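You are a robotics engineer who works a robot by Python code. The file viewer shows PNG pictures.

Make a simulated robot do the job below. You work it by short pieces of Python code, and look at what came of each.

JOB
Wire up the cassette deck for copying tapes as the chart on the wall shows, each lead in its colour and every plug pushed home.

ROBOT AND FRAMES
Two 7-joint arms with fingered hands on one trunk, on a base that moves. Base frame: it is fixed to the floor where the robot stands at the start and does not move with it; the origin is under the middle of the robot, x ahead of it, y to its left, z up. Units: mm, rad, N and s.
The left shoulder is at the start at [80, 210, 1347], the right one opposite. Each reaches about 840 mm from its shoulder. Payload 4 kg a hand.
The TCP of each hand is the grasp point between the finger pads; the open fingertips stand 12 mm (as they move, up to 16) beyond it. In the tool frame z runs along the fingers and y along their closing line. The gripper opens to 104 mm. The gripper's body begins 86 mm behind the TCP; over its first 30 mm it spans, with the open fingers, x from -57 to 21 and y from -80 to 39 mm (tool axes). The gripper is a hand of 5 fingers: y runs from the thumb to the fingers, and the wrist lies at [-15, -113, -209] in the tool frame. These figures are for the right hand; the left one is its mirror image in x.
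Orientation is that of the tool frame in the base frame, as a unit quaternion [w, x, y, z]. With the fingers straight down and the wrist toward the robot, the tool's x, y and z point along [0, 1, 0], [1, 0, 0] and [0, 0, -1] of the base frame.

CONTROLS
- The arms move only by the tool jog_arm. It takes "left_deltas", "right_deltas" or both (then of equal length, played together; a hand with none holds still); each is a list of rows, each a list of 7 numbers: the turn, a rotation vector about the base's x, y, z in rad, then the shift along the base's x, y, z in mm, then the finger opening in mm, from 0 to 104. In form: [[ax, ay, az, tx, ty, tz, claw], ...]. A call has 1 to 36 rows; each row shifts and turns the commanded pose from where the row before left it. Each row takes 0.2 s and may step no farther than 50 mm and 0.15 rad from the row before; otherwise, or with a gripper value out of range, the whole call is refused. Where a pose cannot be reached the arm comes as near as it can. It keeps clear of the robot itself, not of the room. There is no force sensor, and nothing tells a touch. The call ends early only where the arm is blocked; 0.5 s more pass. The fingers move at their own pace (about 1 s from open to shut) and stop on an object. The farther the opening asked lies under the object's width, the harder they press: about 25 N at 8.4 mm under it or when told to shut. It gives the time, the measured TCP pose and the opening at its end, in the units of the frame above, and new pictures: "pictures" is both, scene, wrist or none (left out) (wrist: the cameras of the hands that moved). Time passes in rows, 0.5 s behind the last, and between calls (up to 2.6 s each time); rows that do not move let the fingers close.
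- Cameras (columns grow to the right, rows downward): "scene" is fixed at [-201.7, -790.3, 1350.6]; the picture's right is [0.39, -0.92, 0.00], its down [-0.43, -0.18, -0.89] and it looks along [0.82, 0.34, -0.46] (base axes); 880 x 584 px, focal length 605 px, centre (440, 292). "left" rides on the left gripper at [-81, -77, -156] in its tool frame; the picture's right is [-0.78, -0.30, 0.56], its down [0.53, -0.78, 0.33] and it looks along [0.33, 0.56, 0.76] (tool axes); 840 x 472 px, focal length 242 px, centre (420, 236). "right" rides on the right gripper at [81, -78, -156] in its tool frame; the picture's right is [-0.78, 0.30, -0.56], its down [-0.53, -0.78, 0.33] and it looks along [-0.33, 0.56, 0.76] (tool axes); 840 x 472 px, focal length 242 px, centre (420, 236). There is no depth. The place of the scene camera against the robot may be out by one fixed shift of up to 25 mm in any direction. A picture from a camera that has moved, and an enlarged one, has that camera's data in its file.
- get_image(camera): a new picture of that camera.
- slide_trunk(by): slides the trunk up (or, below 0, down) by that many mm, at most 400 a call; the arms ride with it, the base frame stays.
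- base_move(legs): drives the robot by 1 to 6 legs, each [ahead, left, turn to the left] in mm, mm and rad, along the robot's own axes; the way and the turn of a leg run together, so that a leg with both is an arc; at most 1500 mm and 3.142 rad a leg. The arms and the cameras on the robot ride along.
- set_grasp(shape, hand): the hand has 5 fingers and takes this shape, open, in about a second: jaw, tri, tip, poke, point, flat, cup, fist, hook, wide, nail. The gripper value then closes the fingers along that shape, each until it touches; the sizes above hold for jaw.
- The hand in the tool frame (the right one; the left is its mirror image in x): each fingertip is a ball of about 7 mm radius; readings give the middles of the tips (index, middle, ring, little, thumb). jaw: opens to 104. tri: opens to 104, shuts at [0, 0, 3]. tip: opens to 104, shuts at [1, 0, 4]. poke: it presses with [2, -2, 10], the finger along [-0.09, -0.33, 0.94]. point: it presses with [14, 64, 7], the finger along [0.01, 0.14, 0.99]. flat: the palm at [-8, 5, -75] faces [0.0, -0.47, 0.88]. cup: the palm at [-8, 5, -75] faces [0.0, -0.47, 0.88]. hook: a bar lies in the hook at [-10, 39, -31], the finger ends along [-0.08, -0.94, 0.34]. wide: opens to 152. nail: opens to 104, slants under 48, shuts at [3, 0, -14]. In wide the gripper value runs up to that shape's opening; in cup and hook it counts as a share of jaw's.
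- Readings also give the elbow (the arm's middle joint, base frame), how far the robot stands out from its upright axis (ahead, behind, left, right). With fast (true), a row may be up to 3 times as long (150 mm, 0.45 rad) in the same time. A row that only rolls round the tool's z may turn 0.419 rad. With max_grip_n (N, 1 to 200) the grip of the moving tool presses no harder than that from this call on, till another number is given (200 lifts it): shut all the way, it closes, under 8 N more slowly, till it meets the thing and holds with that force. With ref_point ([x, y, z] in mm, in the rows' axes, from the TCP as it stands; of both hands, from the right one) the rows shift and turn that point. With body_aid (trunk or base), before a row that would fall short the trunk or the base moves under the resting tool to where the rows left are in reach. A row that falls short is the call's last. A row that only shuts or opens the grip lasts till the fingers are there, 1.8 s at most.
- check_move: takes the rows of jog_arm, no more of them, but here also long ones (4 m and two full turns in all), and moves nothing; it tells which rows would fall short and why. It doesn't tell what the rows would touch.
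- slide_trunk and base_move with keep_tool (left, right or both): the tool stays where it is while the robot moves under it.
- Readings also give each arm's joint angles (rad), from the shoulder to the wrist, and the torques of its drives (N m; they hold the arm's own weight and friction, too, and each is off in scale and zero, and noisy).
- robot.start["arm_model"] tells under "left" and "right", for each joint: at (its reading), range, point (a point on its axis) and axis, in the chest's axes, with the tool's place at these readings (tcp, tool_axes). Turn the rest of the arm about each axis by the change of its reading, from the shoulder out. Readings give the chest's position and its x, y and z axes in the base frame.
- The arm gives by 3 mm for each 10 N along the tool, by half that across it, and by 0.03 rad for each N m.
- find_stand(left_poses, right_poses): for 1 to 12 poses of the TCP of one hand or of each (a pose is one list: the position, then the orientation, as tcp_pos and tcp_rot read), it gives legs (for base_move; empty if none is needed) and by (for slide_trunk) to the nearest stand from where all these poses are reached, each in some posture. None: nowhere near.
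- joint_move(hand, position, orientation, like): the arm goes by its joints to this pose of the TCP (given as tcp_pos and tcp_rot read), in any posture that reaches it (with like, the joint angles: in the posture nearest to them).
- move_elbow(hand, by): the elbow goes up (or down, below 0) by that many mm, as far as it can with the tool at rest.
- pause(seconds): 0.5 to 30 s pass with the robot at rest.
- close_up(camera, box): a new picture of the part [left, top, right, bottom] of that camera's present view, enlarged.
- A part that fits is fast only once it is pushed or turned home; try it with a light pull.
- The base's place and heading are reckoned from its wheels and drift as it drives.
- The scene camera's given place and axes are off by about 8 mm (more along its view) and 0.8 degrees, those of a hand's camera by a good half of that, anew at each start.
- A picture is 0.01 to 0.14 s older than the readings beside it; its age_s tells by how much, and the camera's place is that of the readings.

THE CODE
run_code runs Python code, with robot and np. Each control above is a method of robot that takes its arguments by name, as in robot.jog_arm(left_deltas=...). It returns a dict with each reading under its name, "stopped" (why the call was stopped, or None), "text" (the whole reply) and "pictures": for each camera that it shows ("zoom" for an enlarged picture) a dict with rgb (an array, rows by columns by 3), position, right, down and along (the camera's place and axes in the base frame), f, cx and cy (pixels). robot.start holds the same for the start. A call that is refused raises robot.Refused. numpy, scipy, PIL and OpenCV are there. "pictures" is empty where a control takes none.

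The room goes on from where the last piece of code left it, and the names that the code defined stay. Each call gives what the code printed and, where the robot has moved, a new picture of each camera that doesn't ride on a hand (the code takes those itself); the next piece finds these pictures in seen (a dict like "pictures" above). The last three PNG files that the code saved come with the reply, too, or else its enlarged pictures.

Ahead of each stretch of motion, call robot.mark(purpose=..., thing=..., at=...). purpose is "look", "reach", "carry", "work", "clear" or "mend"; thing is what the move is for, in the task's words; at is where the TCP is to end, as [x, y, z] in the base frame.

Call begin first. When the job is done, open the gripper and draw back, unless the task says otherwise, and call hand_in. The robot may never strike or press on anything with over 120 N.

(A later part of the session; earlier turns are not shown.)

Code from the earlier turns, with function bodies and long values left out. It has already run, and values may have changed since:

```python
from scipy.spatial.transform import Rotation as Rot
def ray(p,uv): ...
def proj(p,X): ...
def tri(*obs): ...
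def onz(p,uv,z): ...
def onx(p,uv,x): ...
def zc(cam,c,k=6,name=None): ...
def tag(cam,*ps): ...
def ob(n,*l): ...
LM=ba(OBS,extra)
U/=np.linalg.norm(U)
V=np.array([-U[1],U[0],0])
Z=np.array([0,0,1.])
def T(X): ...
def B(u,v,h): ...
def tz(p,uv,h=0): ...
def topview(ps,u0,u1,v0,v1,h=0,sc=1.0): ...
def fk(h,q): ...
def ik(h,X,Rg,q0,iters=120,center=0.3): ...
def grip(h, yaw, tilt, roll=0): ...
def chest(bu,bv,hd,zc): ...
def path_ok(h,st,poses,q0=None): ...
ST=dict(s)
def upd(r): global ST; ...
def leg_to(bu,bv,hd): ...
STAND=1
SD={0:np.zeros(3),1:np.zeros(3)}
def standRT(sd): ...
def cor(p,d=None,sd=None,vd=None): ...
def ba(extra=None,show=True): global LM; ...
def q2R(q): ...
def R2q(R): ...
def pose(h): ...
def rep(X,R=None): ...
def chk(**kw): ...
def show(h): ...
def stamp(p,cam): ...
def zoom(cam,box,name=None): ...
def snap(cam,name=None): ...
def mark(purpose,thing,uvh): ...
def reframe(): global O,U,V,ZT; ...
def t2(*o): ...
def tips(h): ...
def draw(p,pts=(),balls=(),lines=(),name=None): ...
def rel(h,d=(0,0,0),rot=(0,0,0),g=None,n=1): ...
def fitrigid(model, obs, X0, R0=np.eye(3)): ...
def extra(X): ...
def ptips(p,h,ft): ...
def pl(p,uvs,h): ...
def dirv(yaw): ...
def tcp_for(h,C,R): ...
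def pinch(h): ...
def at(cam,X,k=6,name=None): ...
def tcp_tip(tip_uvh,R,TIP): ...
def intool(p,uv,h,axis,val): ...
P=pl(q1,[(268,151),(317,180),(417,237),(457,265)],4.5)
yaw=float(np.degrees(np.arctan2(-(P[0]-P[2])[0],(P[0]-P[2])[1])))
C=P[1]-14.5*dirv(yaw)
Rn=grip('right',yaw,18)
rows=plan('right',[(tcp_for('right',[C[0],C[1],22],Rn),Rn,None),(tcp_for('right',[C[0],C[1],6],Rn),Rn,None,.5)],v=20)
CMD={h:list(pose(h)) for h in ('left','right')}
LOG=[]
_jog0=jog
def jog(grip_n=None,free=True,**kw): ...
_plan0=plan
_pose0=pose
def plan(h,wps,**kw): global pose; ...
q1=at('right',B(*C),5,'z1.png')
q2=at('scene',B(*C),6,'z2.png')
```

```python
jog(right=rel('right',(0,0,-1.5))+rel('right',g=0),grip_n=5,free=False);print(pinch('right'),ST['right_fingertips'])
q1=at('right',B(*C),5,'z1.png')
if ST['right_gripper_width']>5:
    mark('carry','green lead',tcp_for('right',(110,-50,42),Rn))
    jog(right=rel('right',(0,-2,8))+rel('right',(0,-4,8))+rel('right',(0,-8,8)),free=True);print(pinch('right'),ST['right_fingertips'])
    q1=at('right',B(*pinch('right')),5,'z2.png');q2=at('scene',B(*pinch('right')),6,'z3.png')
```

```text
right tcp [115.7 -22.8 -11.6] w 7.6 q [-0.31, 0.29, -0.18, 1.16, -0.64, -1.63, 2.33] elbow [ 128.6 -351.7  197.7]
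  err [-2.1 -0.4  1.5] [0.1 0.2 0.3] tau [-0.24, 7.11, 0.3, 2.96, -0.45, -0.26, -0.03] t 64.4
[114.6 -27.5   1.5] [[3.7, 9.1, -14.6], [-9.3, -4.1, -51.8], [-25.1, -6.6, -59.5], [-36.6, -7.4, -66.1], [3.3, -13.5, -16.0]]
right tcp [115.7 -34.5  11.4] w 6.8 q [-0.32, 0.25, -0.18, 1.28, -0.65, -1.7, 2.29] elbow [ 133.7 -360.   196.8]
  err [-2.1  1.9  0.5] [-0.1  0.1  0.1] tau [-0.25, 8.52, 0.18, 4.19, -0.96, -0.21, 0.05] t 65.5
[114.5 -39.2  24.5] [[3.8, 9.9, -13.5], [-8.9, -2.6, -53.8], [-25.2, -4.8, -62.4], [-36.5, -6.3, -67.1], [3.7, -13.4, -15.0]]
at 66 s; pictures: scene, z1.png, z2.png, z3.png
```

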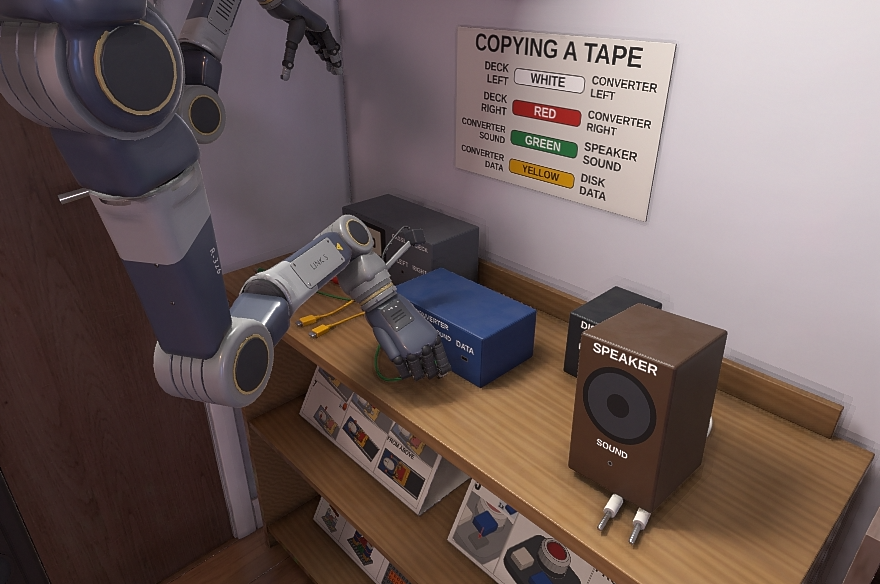

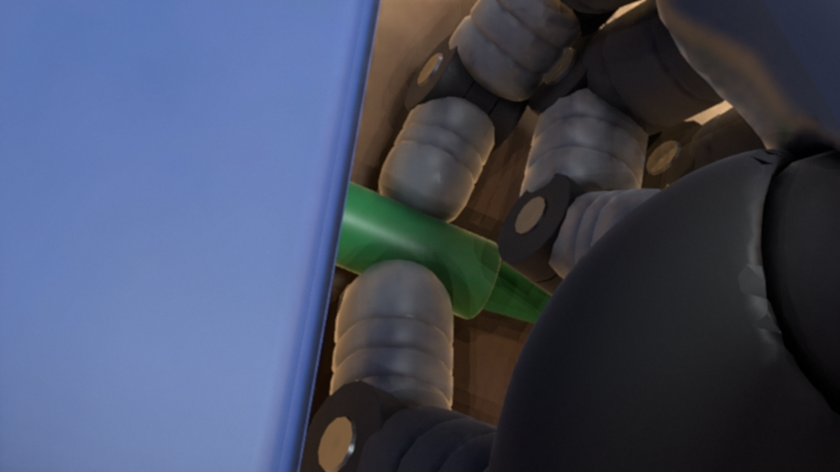

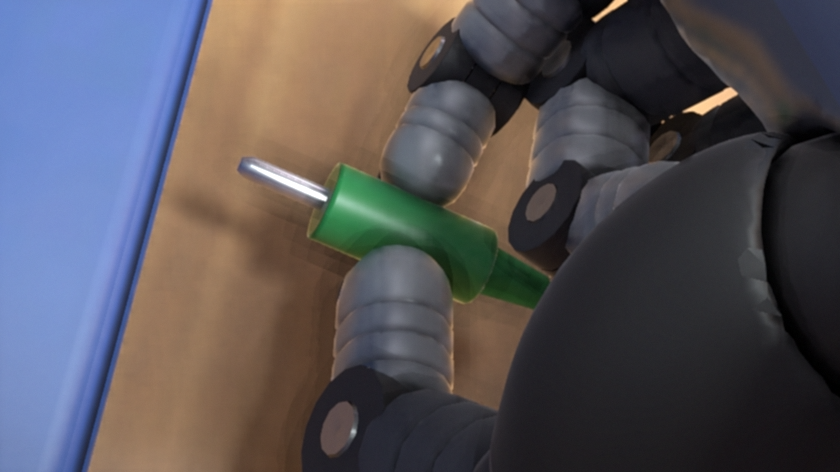

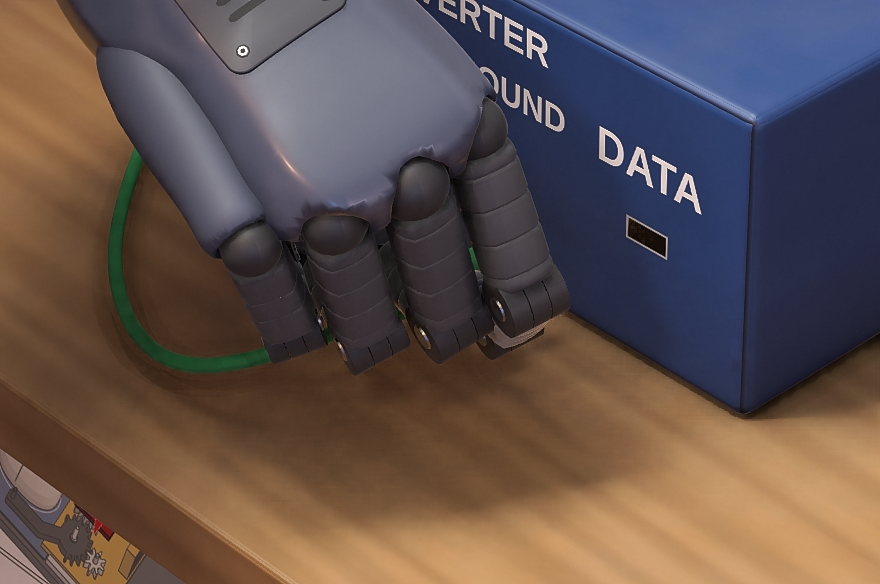

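```python
def caps(h,X,R,P=None):
    m=np.array([1 if h=='right' else -1,1,1]);f=lambda p:X+R@(np.array(p)*m)
    c=[(f((-17,-50,-130)),f((-17,0,-85)),42),(f((-15,-113,-209)),f((-15,-70,-150)),45),(f((-17,15,-60)),f((-17,10,-15)),36),(f((3,-55,-80)),f((2,-35,-20)),16),(f((81,-78,-156)),f((85,-85,-165)),24),(f((20,-110,-200)),f((81,-78,-156)),12)]
    if P is not None: c+=[(P[1],P[3],60),(P[3],P[5],55),(P[5],P[6],50)]
    return c
def samp(c): 
    return np.array([[*(a+(b-a)*t),r] for a,b,r in c for t in np.linspace(0,1,7)])
def gap(c1,c2):
    a,b=samp(c1),samp(c2);return (np.linalg.norm(a[:,None,:3]-b[None,:,:3],axis=2)-a[:,None,3]-b[None,:,3]).min()
BOX={'table':(-456,636,-124,270,-900,0),'deck':(-338,-62,128,260,0,122),'conv':(-35,184,0,128,0,88),'disk':(243,326,128,260,0,109),'spk':(378,500,-45,90,0,195),'wall':(-900,900,285,900,-900,900),'door':(-900,-535,-900,900,-900,900),'handle':(-540,-480,-360,-215,160,220)}
def envgap(c):
    a=samp(c);t=np.array([T(x) for x in a[:,:3]]);o={}
    for k,b in BOX.items():
        lo=np.array(b[::2]);hi=np.array(b[1::2]);o[k]=(np.linalg.norm(np.maximum(np.maximum(lo-t,t-hi),0),axis=1)-a[:,3]).min()
    return o
def chestnow():
    Rs,ts=standRT(SD[STAND]);return Rs@np.array(ST['chest position'])+ts,Rs@np.array(ST['chest axes']).T
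def arm(h,X,R,q0=None,center=.03):
    c,Rc=chestnow();q,e,m,P=ik(h,Rc.T@(X-c),Rc.T@R,ST[h+'_joint angles'] if q0 is None else q0,center=center);return q,e,m,P@Rc.T+c
c,Rc=chestnow();print(T(c+Rc@fk('right',ST['right_joint angles'])[0]),T(pose('right')[0]))
CAMT={'left':np.array([-81,-77,-156.]),'right':np.array([81,-78,-156.])}
def look_pose(cam_uvh,tgt,roll,dtool=(-.25,.2,.95)):
    d=B(*tgt)-B(*cam_uvh);d/=np.linalg.norm(d);dt=np.array(dtool)/np.linalg.norm(dtool)
    y=V-(V@d)*d;y/=np.linalg.norm(y);y=Rot.from_rotvec(-d*np.radians(roll)).apply(y)
    R=Rot.align_vectors([d,y],[dt,[0,1,0]],weights=[1000,1])[0].as_matrix()
    return B(*cam_uvh)-R@CAMT['left'],R
Rr=grip('right',0,18);rc=[]
for u in (50,150):
    Xr=B(*tcp_for('right',(u,-30,40),Rr));qr,e,m,Pr=arm('right',Xr,Rr);rc.append(caps('right',Xr,Rr,Pr))
for cam in [(-200,-60,220),(-250,-70,220),(-200,-60,270)]:
  for roll in (-30,0,30,60,90):
    X,R=look_pose(cam,(100,0,40),roll);q,e,m,P=arm('left',X,R);cl=caps('left',X,R,P);g=envgap(cl);k=min(g,key=g.get)
    print(cam,roll,'tcp',T(X),'y',(R[:,1]@Z).round(2),'q',q.round(1),round(e,2),round(m,2),'el',T(P[3]),'gapR',[round(gap(cl,x)) for x in rc],k,round(g[k]),'turn',round(np.degrees(Rot.from_matrix(R@pose('left')[1].T).magnitude())))
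```

```text
[116.9 -37.5  12.7] [115.7 -34.5  11.4]
(-200, -60, 220) -30 tcp [-133.8   64.6   89.9] y 0.39 q [-0.1  0.3  0.3  1.2  1.1 -1.  -0.8] 0.0 0.98 el [-257.9 -347.8  201.4] gapR [65, 162] deck 12 turn 48
(-200, -60, 220) 0 tcp [-147.1   13.    50.6] y -0.02 q [-0.2  0.2  0.3  1.3  0.8 -1.  -0.2] 0.0 0.99 el [-260.  -391.1  194.1] gapR [64, 162] table 13 turn 44
(-200, -60, 220) 30 tcp [-142.1  -51.8   37.2] y -0.45 q [-0.3  0.   0.3  1.5  0.6 -1.2  0.5] 0.0 0.84 el [-267.7 -429.9  192.8] gapR [64, 161] table -5 turn 57
(-200, -60, 220) 60 tcp [-120.3 -112.2   53.4] y -0.79 q [-0.4 -0.   0.4  1.7  0.5 -1.4  1.1] 0.0 0.58 el [-277.1 -449.3  194.2] gapR [64, 138] table 10 turn 80
(-200, -60, 220) 90 tcp [ -87.5 -152.2   94.8] y -0.94 q [-0.7 -0.   0.6  1.8  0.6 -1.7  1.7] 0.0 0.27 el [-275.2 -440.7  193.4] gapR [26, 93] table 64 turn 105
(-250, -70, 220) -30 tcp [-176.1   55.3   94.9] y 0.41 q [-0.   0.3  0.4  1.2  1.1 -1.2 -0.9] 0.0 0.84 el [-261.8 -346.3  201.6] gapR [111, 210] deck 22 turn 51
(-250, -70, 220) 0 tcp [-186.5    3.8   54.6] y -0.01 q [-0.1  0.2  0.4  1.3  0.9 -1.1 -0.3] 0.0 0.87 el [-260.5 -390.   194.2] gapR [111, 210] table 16 turn 48
(-250, -70, 220) 30 tcp [-180.4  -60.9   41.4] y -0.46 q [-0.2  0.   0.4  1.5  0.7 -1.3  0.3] 0.0 0.75 el [-265.7 -432.3  193. ] gapR [111, 201] table -2 turn 61
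(-250, -70, 220) 60 tcp [-159.3 -121.2   58.8] y -0.81 q [-0.3 -0.1  0.5  1.7  0.6 -1.5  0.9] 0.0 0.5 el [-275.4 -457.3  195.1] gapR [94, 170] table 14 turn 82
(-250, -70, 220) 90 tcp [-129.1 -161.2  102.1] y -0.96 q [-0.6 -0.1  0.6  1.8  0.7 -1.8  1.5] 0.0 0.2 el [-279.2 -453.   194.6] gapR [52, 129] table 74 turn 107
(-200, -60, 270) -30 tcp [-147.7   63.   132.3] y 0.35 q [-0.1  0.3  0.3  1.4  0.9 -1.1 -0.7] 0.0 0.87 el [-258.5 -341.4  203. ] gapR [73, 167] deck 17 turn 44
(-200, -60, 270) 0 tcp [-165.9   11.3   95.1] y -0.03 q [-0.2  0.2  0.3  1.5  0.6 -1.2 -0.1] 0.0 0.83 el [-259.6 -383.7  194.9] gapR [73, 167] table 60 turn 38
(-200, -60, 270) 30 tcp [-163.2  -53.5   81.8] y -0.43 q [-0.3  0.1  0.3  1.7  0.5 -1.4  0.5] 0.0 0.65 el [-264.9 -419.7  192.7] gapR [72, 162] table 42 turn 52
(-200, -60, 270) 60 tcp [-140.3 -114.1   95.8] y -0.75 q [-0.4  0.   0.4  1.8  0.4 -1.6  1.1] 0.0 0.36 el [-269.8 -433.9  193. ] gapR [46, 128] table 55 turn 75
(-200, -60, 270) 90 tcp [-103.4 -154.2  133.5] y -0.9 q [-0.7  0.1  0.6  1.9  0.5 -2.   1.7] 0.0 0.05 el [-258.2 -419.5  192.9] gapR [8, 86] table 103 turn 102
at 66 s; pictures: none, as the robot has not moved
```

```python
Ry=grip('right',188,18);ry=[]
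for u in (-165,-115):
    Xr=B(*tcp_for('right',(u,-75,3),Ry));qr,e,m,Pr=arm('right',Xr,Ry,q0=[-.3,.7,-.3,.7,.9,-1.4,-1.0]);ry.append(caps('right',Xr,Ry,Pr));print(qr.round(2).tolist(),e,m)
for cam in [(-300,-65,290),(-330,-65,300),(-300,-65,330)]:
  for roll in (-30,0,25):
   for dt in [(-.25,.2,.95),(-.42,.12,.9)]:
    X,R=look_pose(cam,(120,0,40),roll,dt);q,e,m,P=arm('left',X,R);cl=caps('left',X,R,P);g=envgap(cl);k=min(g,key=g.get)
    print(cam,roll,dt[0],'tcp',T(X),'q',q.round(1),round(e,2),round(m,2),'el',T(P[3]),'gapY',[round(gap(cl,x)) for x in ry],k,round(g[k]))
```

```text
[-0.36, 0.76, -0.31, 0.5, 0.96, -1.33, -1.3] 0.0003083564643389349 0.4676969989220806
[-0.23, 0.66, -0.32, 0.66, 0.92, -1.42, -1.32] 0.00020215592069914326 0.5826356700766218
(-300, -65, 290) -30 -0.25 tcp [-229.4   54.8  157.8] q [ 0.1  0.4  0.4  1.3  1.  -1.4 -0.8] 0.0 0.58 el [-269.9 -313.5  211.6] gapY [79, 115] deck 35
(-300, -65, 290) -30 -0.42 tcp [-261.2   73.9  163.4] q [ 0.1  0.4  0.4  1.4  0.9 -1.3 -0.8] 0.0 0.72 el [-273.9 -323.1  208.2] gapY [108, 144] deck 30
(-300, -65, 290) 0 -0.25 tcp [-244.2    2.9  119.4] q [ 0.   0.3  0.5  1.5  0.8 -1.5 -0.3] 0.0 0.54 el [-262.8 -352.2  200.2] gapY [43, 85] handle 72
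(-300, -65, 290) 0 -0.42 tcp [-280.1   13.3  115.9] q [ 0.1  0.3  0.4  1.5  0.7 -1.4 -0.3] 0.0 0.62 el [-268.2 -355.7  199.3] gapY [77, 121] deck 68
(-300, -65, 290) 25 -0.25 tcp [-243.1  -51.1  107.3] q [-0.1  0.2  0.5  1.6  0.6 -1.6  0.2] 0.0 0.42 el [-259.5 -383.6  194.9] gapY [25, 73] table 65
(-300, -65, 290) 25 -0.42 tcp [-279.8  -51.    99.7] q [ 0.   0.2  0.4  1.7  0.5 -1.6  0.1] 0.0 0.42 el [-264.7 -378.8  195.3] gapY [60, 107] table 62
(-330, -65, 300) -30 -0.25 tcp [-256.9   53.8  168.3] q [ 0.1  0.5  0.5  1.3  1.  -1.5 -0.8] 0.0 0.49 el [-277.9 -299.1  217.4] gapY [105, 139] door 38
(-330, -65, 300) -30 -0.42 tcp [-288.6   73.2  173.4] q [ 0.2  0.4  0.4  1.4  0.9 -1.4 -0.8] 0.0 0.62 el [-281.5 -307.9  213.9] gapY [133, 171] door 35
(-330, -65, 300) 0 -0.25 tcp [-271.5    1.9  129.9] q [ 0.1  0.3  0.5  1.4  0.8 -1.6 -0.3] 0.0 0.45 el [-267.9 -334.8  204.6] gapY [69, 113] door 42
(-330, -65, 300) 0 -0.42 tcp [-307.3   12.5  125.9] q [ 0.1  0.3  0.5  1.5  0.7 -1.5 -0.3] 0.0 0.53 el [-274.  -338.3  203.5] gapY [104, 149] door 41
(-330, -65, 300) 25 -0.25 tcp [-270.6  -52.2  118. ] q [ 0.   0.2  0.6  1.6  0.6 -1.7  0.1] 0.0 0.32 el [-261.6 -363.8  197.8] gapY [54, 102] handle 51
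(-330, -65, 300) 25 -0.42 tcp [-307.2  -51.9  109.9] q [ 0.1  0.3  0.5  1.6  0.5 -1.7  0.1] 0.0 0.33 el [-268.7 -359.7  198.4] gapY [89, 136] door 52
(-300, -65, 330) -30 -0.25 tcp [-237.9   54.1  193. ] q [ 0.1  0.5  0.4  1.4  0.9 -1.5 -0.7] 0.0 0.5 el [-271.8 -300.7  216.7] gapY [99, 140] deck 61
(-300, -65, 330) -30 -0.42 tcp [-269.1   73.4  200.7] q [ 0.1  0.4  0.4  1.5  0.8 -1.4 -0.7] 0.0 0.63 el [-276.7 -308.3  213.6] gapY [136, 172] deck 63
(-300, -65, 330) 0 -0.25 tcp [-255.5    2.2  155.8] q [ 0.   0.3  0.5  1.6  0.7 -1.6 -0.2] 0.0 0.43 el [-264.3 -337.   204. ] gapY [71, 110] door 70
(-300, -65, 330) 0 -0.42 tcp [-291.5   12.7  154.7] q [ 0.1  0.3  0.4  1.6  0.6 -1.5 -0.2] 0.0 0.5 el [-271.  -338.7  203.4] gapY [103, 145] door 71
(-300, -65, 330) 25 -0.25 tcp [-255.4  -51.9  143.8] q [-0.   0.2  0.5  1.7  0.5 -1.7  0.2] 0.0 0.29 el [-259.2 -364.5  197.8] gapY [54, 97] door 83
(-300, -65, 330) 25 -0.42 tcp [-292.6  -51.6  138.7] q [ 0.   0.3  0.4  1.8  0.4 -1.7  0.2] 0.0 0.28 el [-266.5 -358.6  198.7] gapY [86, 132] door 83
at 66 s; pictures: none, as the robot has not moved
```

```python
tp_=intool(q1,(239,164),'right',2,-4.5);fr_=intool(q1,(324,197),'right',2,-8.6);re_=intool(q1,(483,264),'right',2,-16.6);print(tp_,fr_,re_,np.linalg.norm(tp_-re_))
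TIP=tp_;ax=(tp_-re_)/np.linalg.norm(tp_-re_);print(np.degrees(np.arctan2(ax[1],np.hypot(ax[0],ax[2]))))
Ri=grip('right',0,18)
goal=tcp_tip((99.6,-12,40),Ri,TIP)
XL,RL=look_pose((-290,-70,280),(120,0,40),0,(-.42,.12,.9))
rowsL=plan('left',[((-320,40,250),None if False else Rot.from_matrix([pose('left')[1],RL]).mean().as_matrix(),50),(T(XL),RL,24)])
rows=plan('right',[(goal,Ri,None)],v=15)
print(len(rows),len(rowsL),goal,T(XL))
mark('carry','green lead',goal)
jog(right=rows,left=rowsL)
print(ST['right_fingertips'])
q1=at('right',LM['cS']-12*V,6,'z1.png');q3=at('left',LM['cS']-12*V,6,'z2.png');q2=at('scene',LM['cS']-12*V,6,'z3.png')
```

```text
[27.  -0.8 -4.5] [14.  -0.3 -8.6] [-10.9  -0.1 -16.6] 39.72908467776309
-1.0391740305474981
3 9 [100.4 -36.2  27.4] [-269.7    9.8  106.6]
right tcp [101.  -35.6  25.3] w 6.8 q [-0.32, 0.21, -0.21, 1.39, -0.66, -1.68, 2.15] elbow [ 139.  -371.9  195.5]
left tcp [-266.5    8.   108. ] w 24.2 q [0.06, 0.2, 0.38, 1.57, 0.68, -1.33, -0.24] elbow [-267.6 -380.1  197.4]
  err [ 0.6  0.6 -2.1] [-0.2 -0.  -0. ] tau [-0.39, 7.74, 0.12, 4.54, -0.98, -0.16, 0.02] t 67.8
  err [ 3.2 -1.8  1.3] [-0.2 -0.4  0.4] tau [-0.15, 6.74, 0.46, 5.65, 0.93, 0.51, 0.08] t 67.8
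[[3.8, 9.9, -13.5], [-8.6, -3.5, -53.2], [-25.1, -5.9, -60.9], [-36.5, -6.3, -67.1], [3.7, -13.4, -15.0]]
at 68 s; pictures: scene, z1.png, z2.png, z3.png
```

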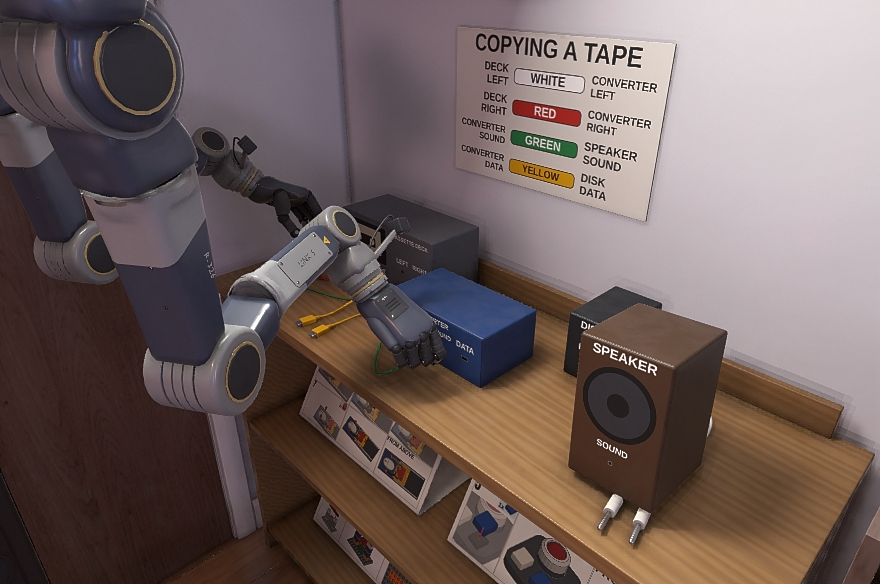

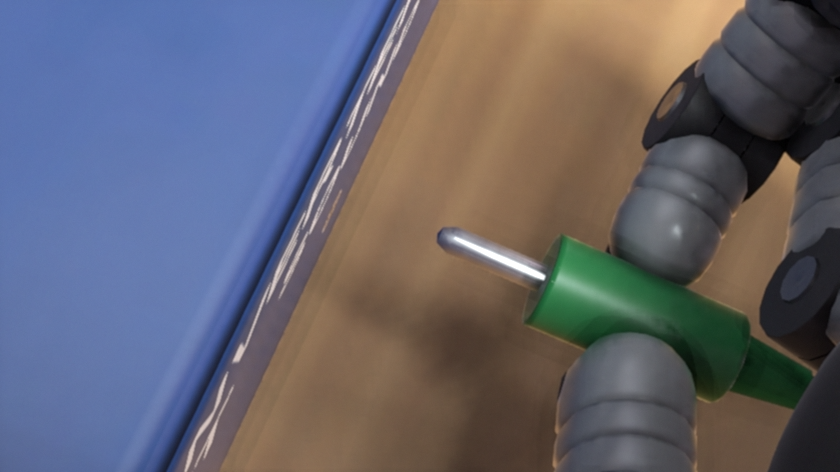

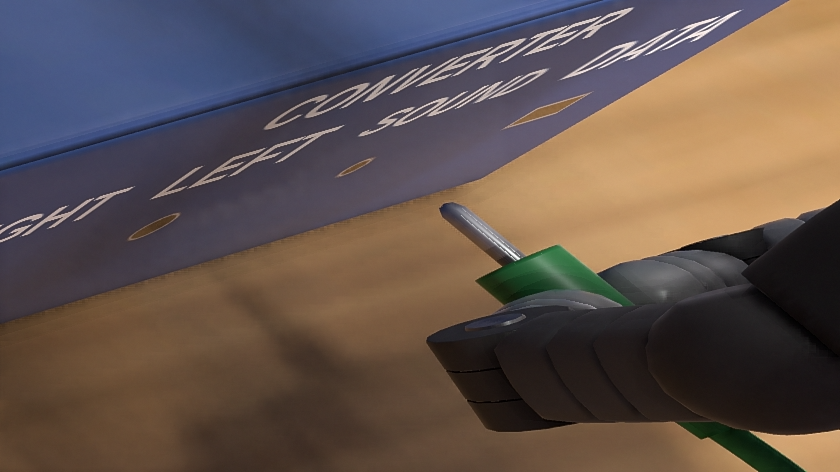

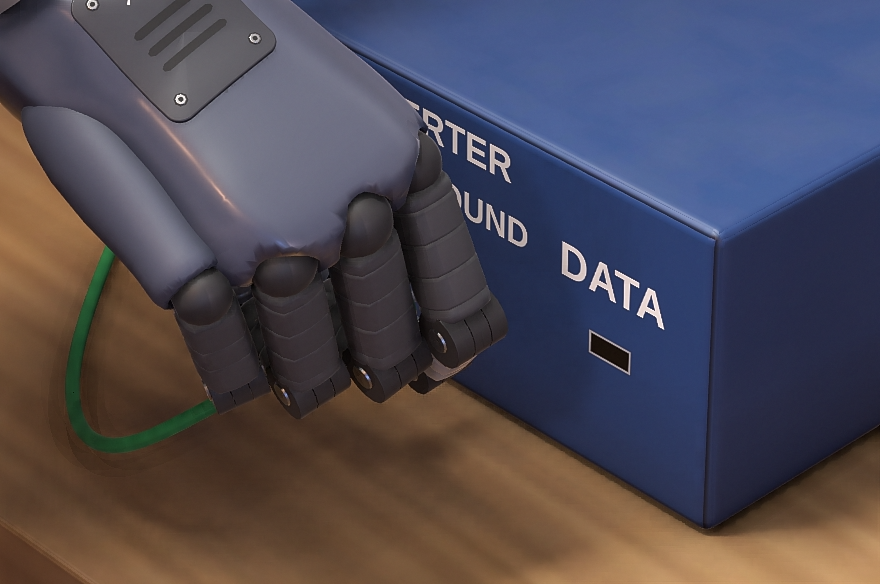

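```python
def anchor(p,X,uv):
    q=cor(p);o,d=ray(q,uv);t=X-o;t/=np.linalg.norm(t);w=np.cross(d,t);Rr=Rot.from_rotvec(w).as_matrix()
    q=dict(q)
    for k in ('right','down','along'): q[k]=Rr@q[k]
    return q,round(float(np.linalg.norm(w)*np.linalg.norm(X-o)),1)
def meas(sock,*views):
    # views: (pic, socket px or None, [points px])
    qs=[anchor(p,LM[sock],s_) if s_ is not None else (cor(p),None) for p,s_,_ in views];out=[]
    for i in range(len(views[0][2])):
        X,e=tri(*[(q,v[2][i]) for (q,_),v in zip(qs,views) if i<len(v[2]) and v[2][i] is not None]);out.append(X);print('pt',i,T(X)-T(LM[sock]),e)
    print('anchor shifts',[a for _,a in qs])
    if len(out)>1:
        d=T(out[0])-T(out[-1]);print('len',np.linalg.norm(d).round(1),'yaw',np.degrees(np.arctan2(-d[0],d[1])).round(1),'pitch',np.degrees(np.arcsin(d[2]/np.linalg.norm(d))).round(1))
    return out
o=meas('cS',(q1,(332,211),[(438,236),(542.5,279.5)]),(q3,(355.5,167.5),[(442,205),(516.5,263)]))
print(T(o[1]),pinch('right'))
ob('cS',(q3,(355.5,167.5)));ob('cL',(q3,(154,226.5)));ob('cD',(q3,(547,111)))
```

```text
pt 0 [  0.4 -12.9   4.2] [0.0, 0.0]
pt 1 [  0.8 -26.7   4. ] [0.1, 0.1]
anchor shifts [1.7, 4.3]
len 13.8 yaw 1.3 pitch 0.6
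[100.2 -26.7  44.1] [100.7 -40.4  38.4]
at 68 s; pictures: none, as the robot has not moved
```

```python
mark('work','green lead',T(CMD['right'][0])+[-.4,26,-4.2])
jog(right=rel('right',(-.3,5,-3.2))+rel('right',(-.1,4.7,-1.0)))
def look(sock,k=6,scene=False):
    a=at('right',LM[sock]-8*V,k,'z1.png');b=at('left',LM[sock]-8*V,k,'z2.png')
    if scene: return a,b,at('scene',LM[sock]-8*V,k,'z3.png')
    return a,b
q1,q3=look('cS')
```

```text
right tcp [100.  -26.1  23.2] w 6.8 q [-0.32, 0.24, -0.2, 1.35, -0.65, -1.66, 2.16] elbow [ 135.5 -365.5  196.1]
  err [-0.1  0.3  0.5] [-0.1 -0.  -0. ] tau [-0.07, 7.64, 0.22, 4.83, -1.05, -0.2, -0.03] t 68.7
at 69 s; pictures: scene, z1.png, z2.png
```

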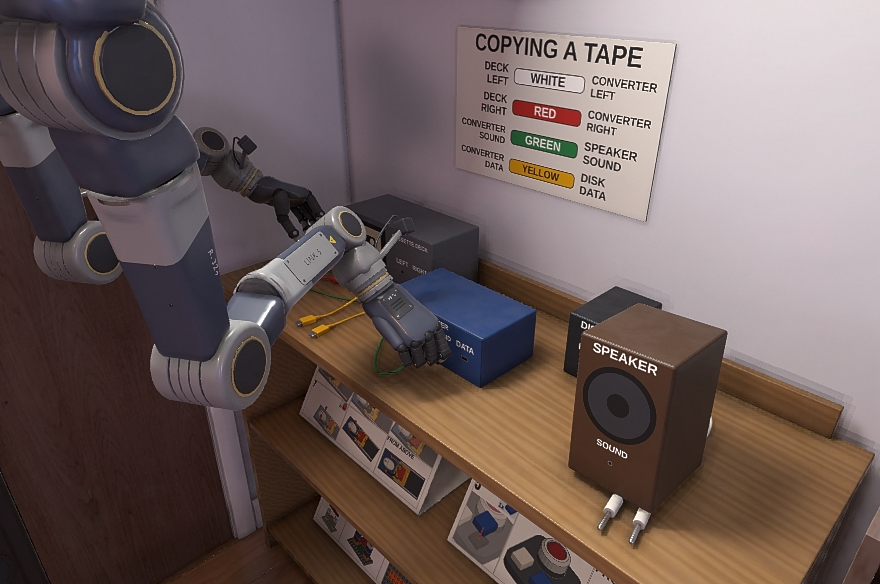

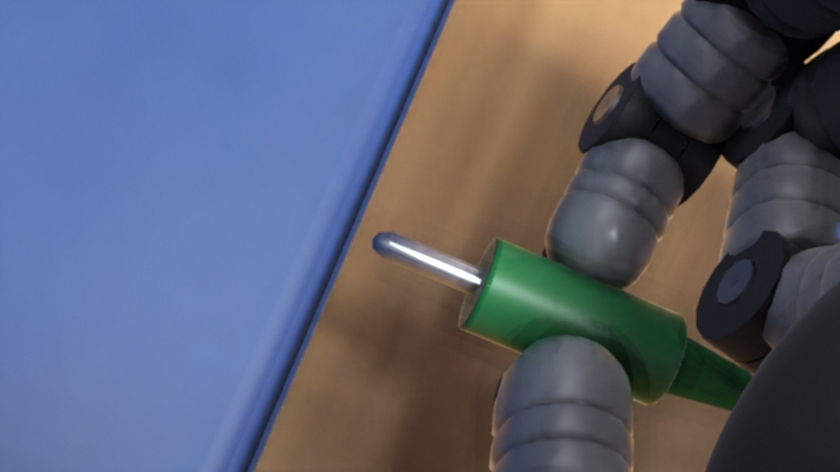

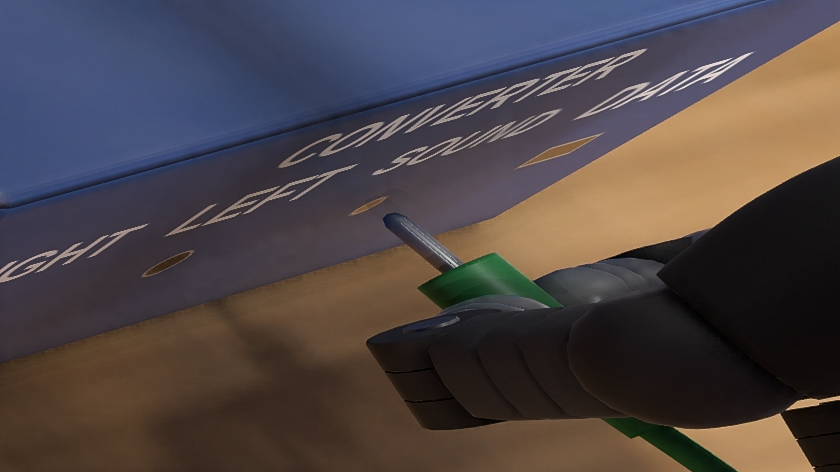

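```python
def side(sock,p,s_,uvs,u=0):
    q,_=anchor(p,LM[sock],s_);out=[]
    for uv in uvs:
        o,d=ray(q,uv);X=o+d*(((LM[sock]-o)@U+u)/(d@U));out.append(T(X)-T(LM[sock]))
    return out
print(side('cS',q3,(368.5,206),[(385,216),(458.5,270)]))
print(side('cS',q3,(368.5,206),[(385,216)],1))
```

```text
[array([ 0. , -3. ,  0.5]), array([ -0. , -17. ,   1.1])]
[array([ 1. , -2.8, -0.1])]
at 69 s; pictures: none, as the robot has not moved
```

```python
jog(right=rel('right',(0,3,-.6))+rel('right',(0,7,0),n=2),free=False)
q1,q3=look('cS')
```

```text
right tcp [100.7 -18.   22.6] w 6.8 q [-0.31, 0.26, -0.2, 1.31, -0.65, -1.65, 2.15] elbow [ 131.2 -358.4  199.9]
  err [ 0.6 -1.7  0.4] [-0.1 -0.  -0. ] tau [-0.46, 9.36, 0.07, 4.65, -1.12, 0.21, 0.08] t 69.7
at 70 s; pictures: scene, z1.png, z2.png
```

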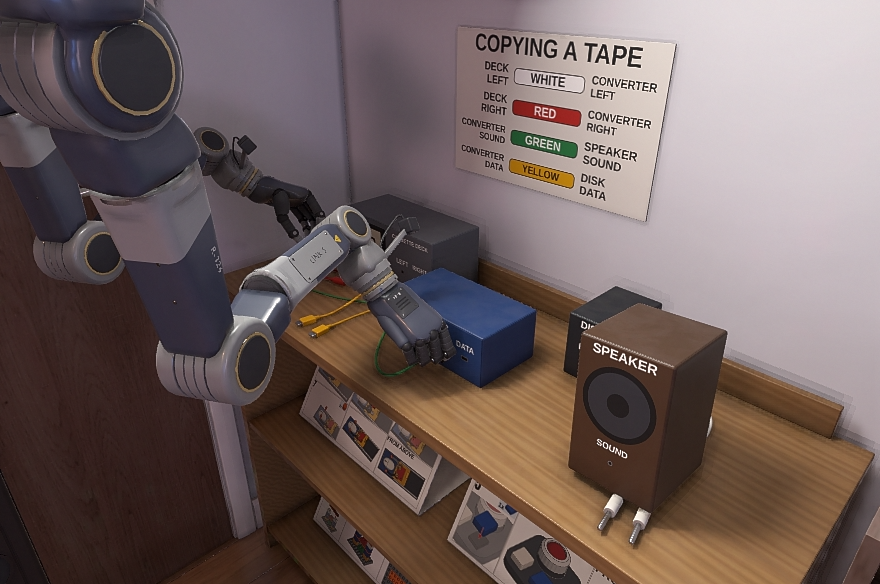

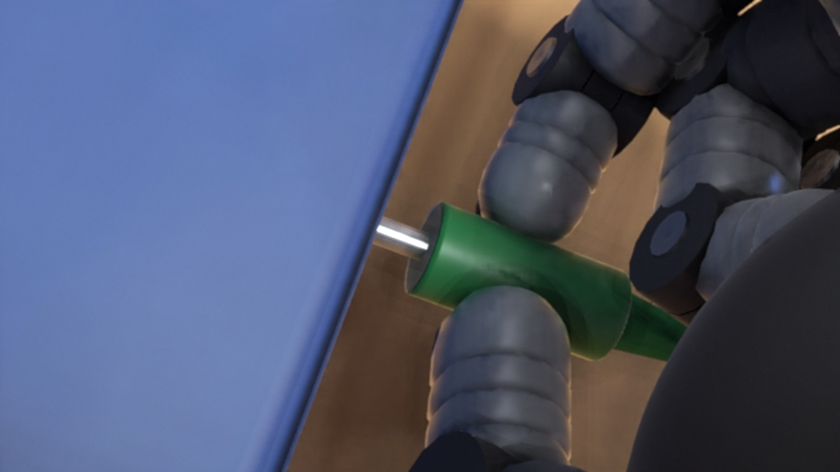

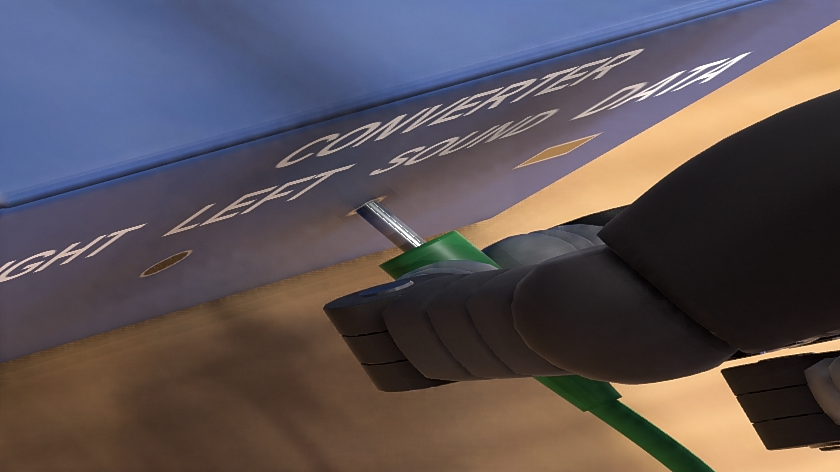

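```python
print(side('cS',q3,(366.5,206),[(419.5,253)]))
jog(right=rel('right',g=0)+rel('right',(0,11,0),n=3),grip_n=14,free=False);print(ST['right_fingertips'])
q1,q3=look('cS')
```

```text
[array([ -0. , -11.5,  -0.7])]
right tcp [100.9  -8.4  20.4] w 5.4 q [-0.31, 0.29, -0.2, 1.27, -0.65, -1.63, 2.15] elbow [ 131.4 -348.3  198.8]
  err [ 0.7 -3.1 -1.8] [-0.3 -0.  -0. ] tau [0.65, 12.57, 0.57, 5.29, -1.95, 1.41, 0.28] t 71.0
[[4.3, 7.4, -14.4], [-8.8, -2.5, -59.0], [-25.2, -4.5, -65.1], [-37.2, -6.4, -69.8], [1.4, -12.3, -16.4]]
at 71 s; pictures: scene, z1.png, z2.png
```

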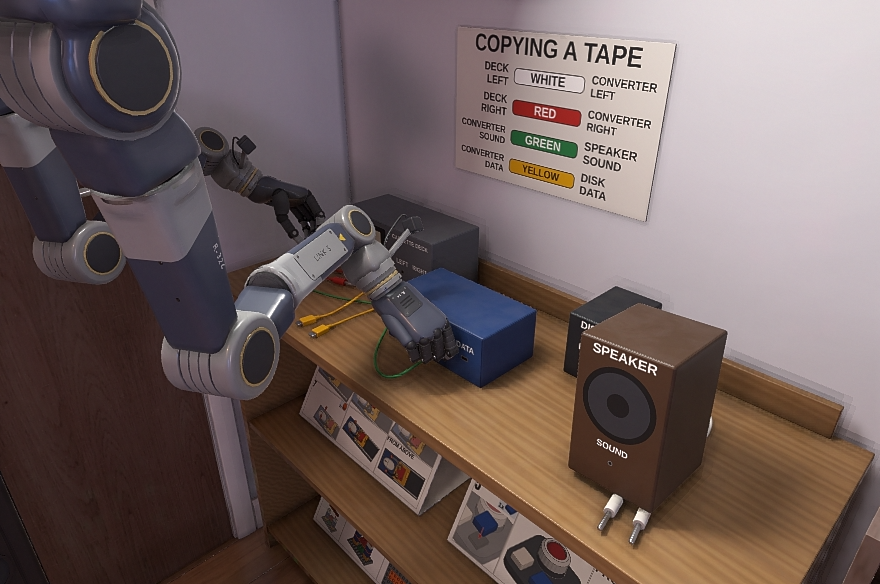

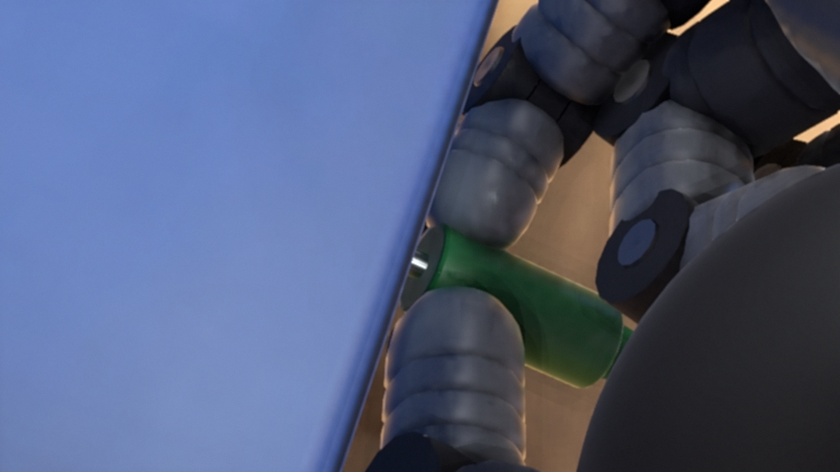

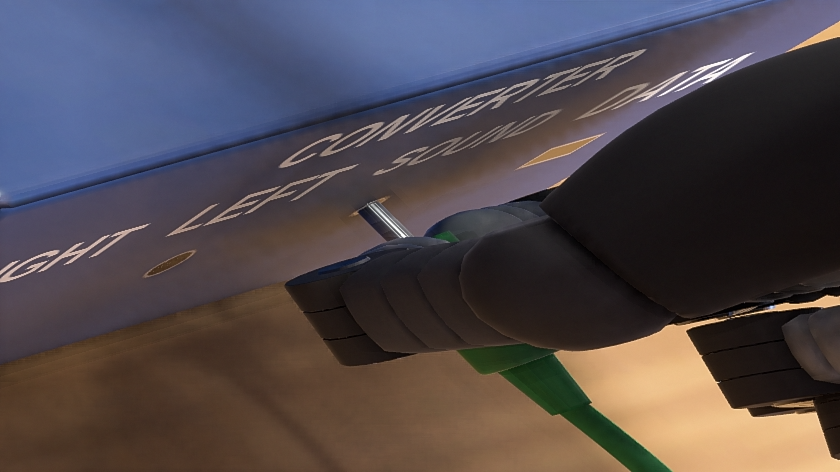

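```python
a=side('cS',q3,(368.5,206),[(512,359),(574,408)]);print(a)
X,R=pose('right')
qq,_=anchor(q3,LM['cS'],(368.5,206))
Xr,e=tri((cor(q1),(608,346)),(qq,(512,359)));print(T(Xr)-T(LM['cS']),e)
for uv in [(422,267),(608,346)]:
    for h in (36,40): print(h,tz(q1,uv,h)-T(LM['cS']))
zz=zoom('left',np.array([-14,-8,14,8])+np.tile(proj(cor(snap('left')),LM['cS']-3*V),2),'z1.png')
at('scene',LM['cS']-25*V,6,'z2.png');
```

```text
[array([ -0. , -34. ,  -5.3]), array([ -0. , -45.2,  -5. ])]
[ -2.3 -34.7  -3.4] [0.6, 0.6]
36 [ -1.7 -10.1  -4. ]
40 [-3.7 -9.4 -0. ]
36 [ -1.6 -35.5  -4. ]
40 [ -3.6 -34.2  -0. ]
at 71 s; pictures: z1.png, z2.png
```

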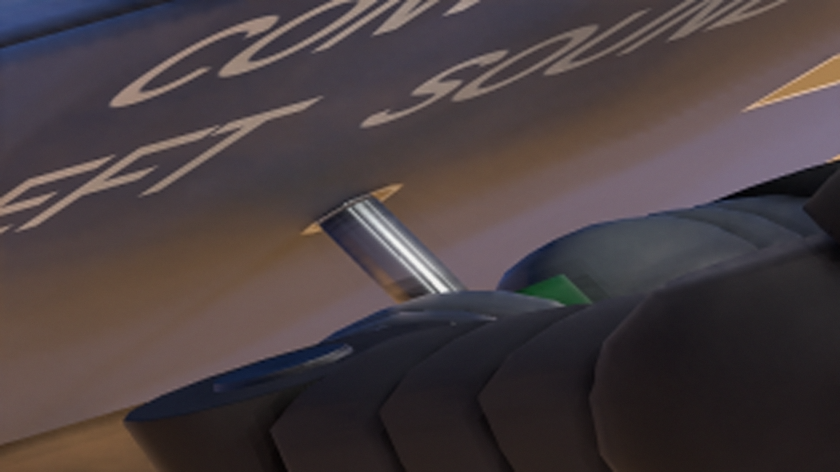

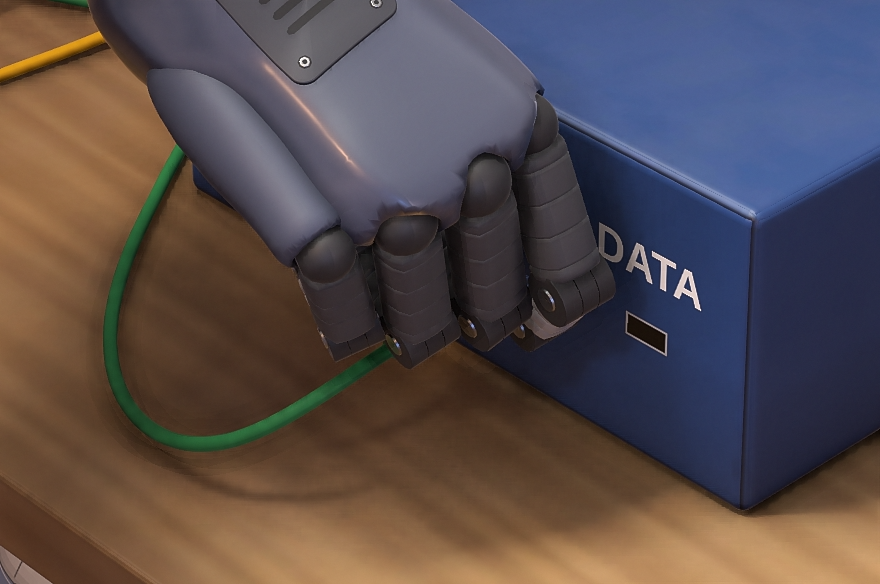

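```python
mark('mend','green lead',T(CMD['right'][0])+[0,-18,2])
jog(right=rel('right',(0,-3.5,1.5))+rel('right',g=10.5)+rel('right',(0,-14,0),g=10.5,n=2),free=False);print(ST['right_fingertips'])
q1,q3=look('cS')
```

```text
right tcp [101.5 -23.6  24.4] w 10.4 q [-0.31, 0.24, -0.2, 1.34, -0.65, -1.66, 2.15] elbow [ 133.4 -364.4  195.3]
  err [ 1.3 -0.8  0.7] [-0.1  0.1  0.2] tau [-0.26, 8.48, 0.2, 4.19, -0.92, -0.23, 0.0] t 72.8
[[3.3, 10.7, -13.4], [-9.9, -3.0, -57.1], [-24.3, -5.3, -64.3], [-37.2, -6.4, -69.8], [0.9, -14.1, -14.8]]
at 73 s; pictures: scene, z1.png, z2.png
```

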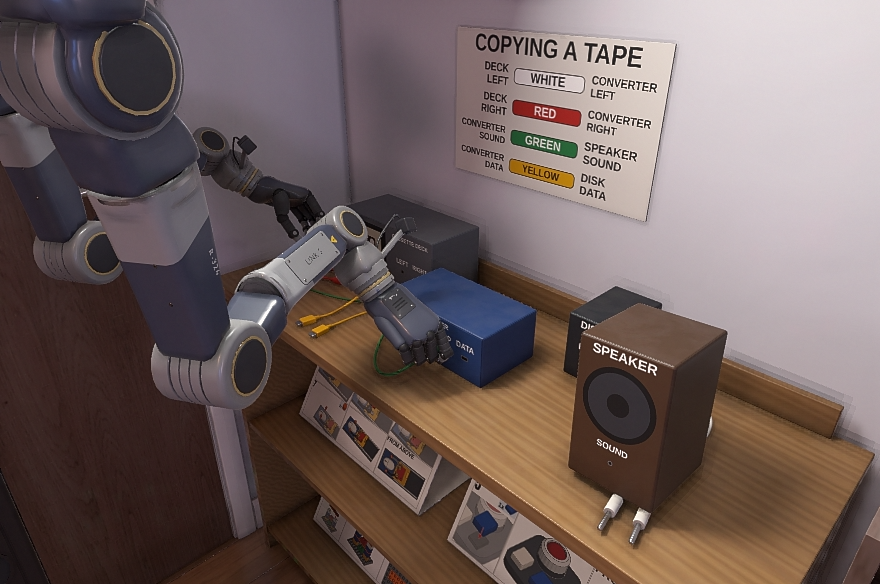

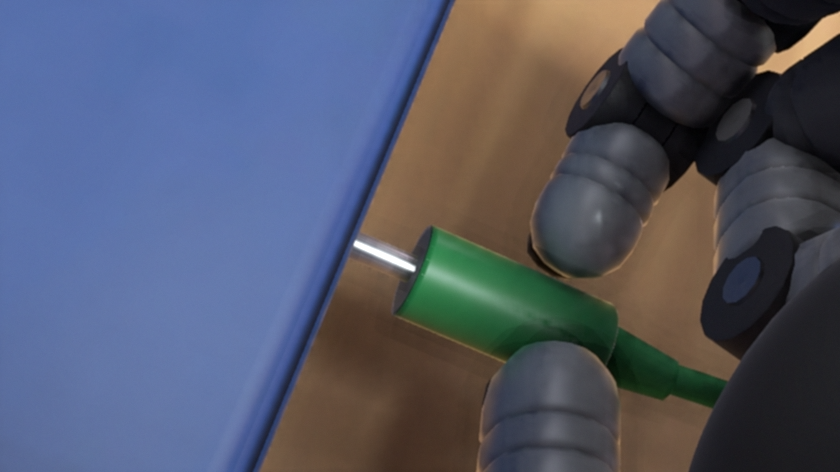

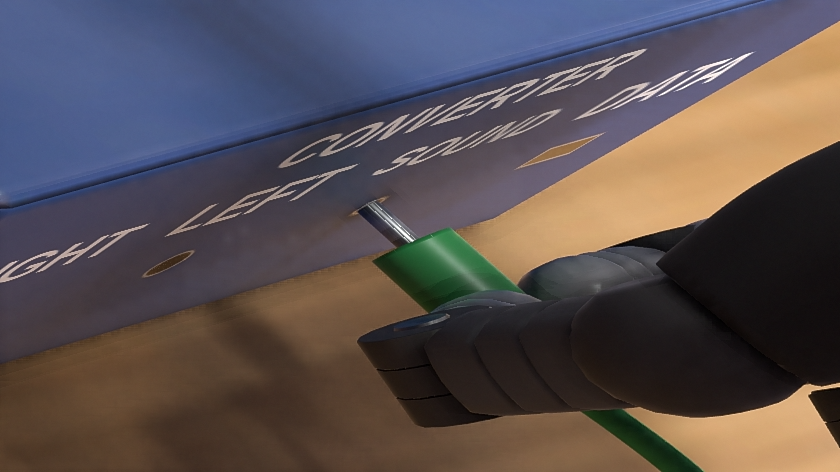

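```python
print(side('cS',q3,(368.5,206),[(412,245)]))
mark('work','green lead',T(CMD['right'][0])+[-.5,13,0])
jog(right=rel('right',(-.8,0,-1))+rel('right',g=0),grip_n=25,free=False);print(ST['right_fingertips'])
jog(right=rel('right',(0,12,.8),n=4),free=False);print(ST['right_fingertips'])
q1,q3=look('cS')
```

```text
[array([-0. , -9.6, -0.6])]
right tcp [100.6 -21.5  23.3] w 5.1 q [-0.32, 0.25, -0.2, 1.33, -0.65, -1.65, 2.16] elbow [ 137.  -363.9  195.8]
  err [1.2 1.4 0.6] [-0.1  0.1  0.4] tau [0.41, 7.35, 0.7, 4.4, -1.26, -0.25, 0.05] t 74.1
[[4.3, 9.2, -12.8], [-7.9, -2.5, -51.7], [-24.9, -7.5, -60.1], [-36.7, -8.7, -65.6], [1.2, -12.2, -16.2]]
right tcp [ 99.  -16.3  23.4] w 5.0 q [-0.31, 0.27, -0.2, 1.3, -0.65, -1.65, 2.15] elbow [ 130.7 -354.5  198.9]
  err [-0.3 -5.5 -0.1] [-0.5  0.   0.1] tau [1.17, 12.98, 0.95, 5.36, -2.16, 1.78, 0.32] t 75.2
[[4.3, 9.2, -12.8], [-8.7, -2.1, -57.9], [-25.7, -4.1, -64.4], [-36.5, -6.3, -70.5], [0.2, -10.3, -15.8]]
at 75 s; pictures: scene, z1.png, z2.png
```

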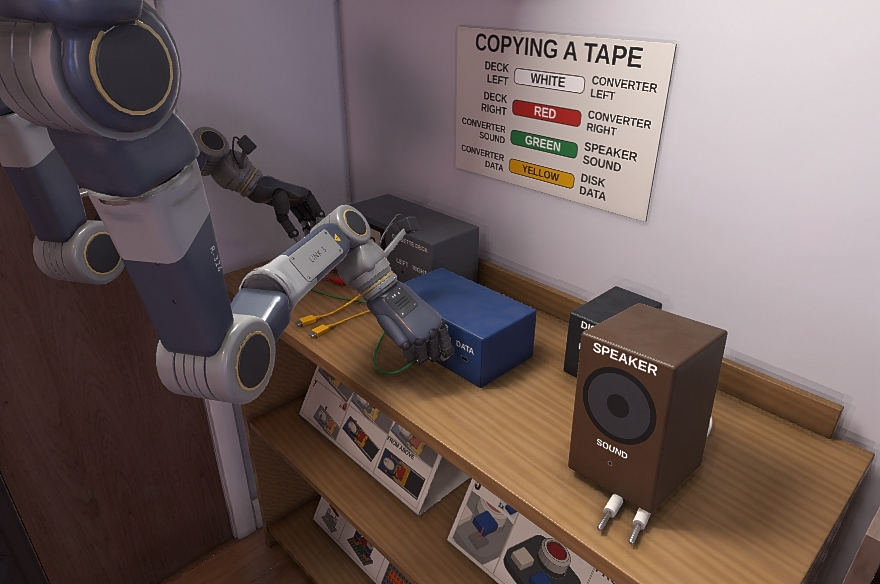

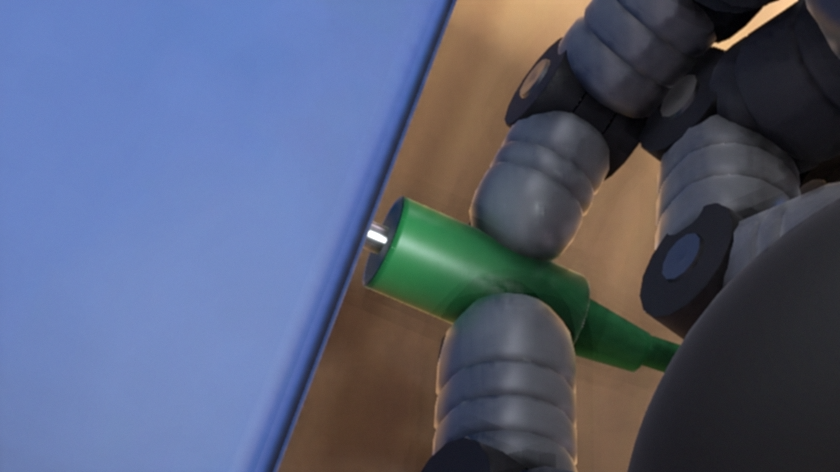

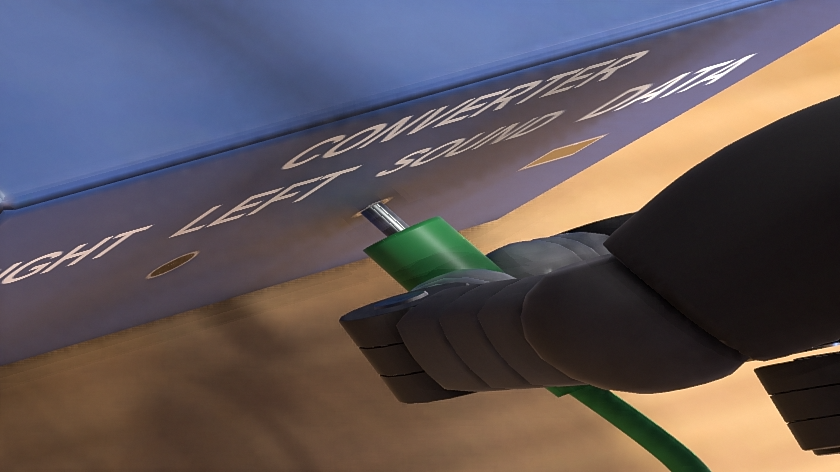

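```python
print(side('cS',q3,(372,207.5),[(402,233)]))
jog(right=rel('right',(0,-5,-.6))+rel('right',g=12)+rel('right',(0,-18.5,-.4),g=12,n=2)+rel('right',g=0),grip_n=20,free=False);print(ST['right_fingertips'])
q1,q3=look('cS')
```

```text
[array([ 0. , -6.4, -0.2])]
right tcp [ 99.2 -35.4  24.3] w 1.5 q [-0.33, 0.21, -0.2, 1.38, -0.66, -1.67, 2.16] elbow [ 136.4 -372.   196.2]
  err [-0.1 -1.1  1.8] [-0.2  0.1  0.1] tau [-0.42, 8.14, 0.06, 4.43, -0.86, -0.05, -0.02] t 77.9
[[4.1, 5.9, -14.1], [-8.3, -3.6, -50.9], [-25.7, -7.2, -58.9], [-35.5, -7.0, -64.9], [2.0, -11.3, -14.4]]
at 78 s; pictures: scene, z1.png, z2.png
```

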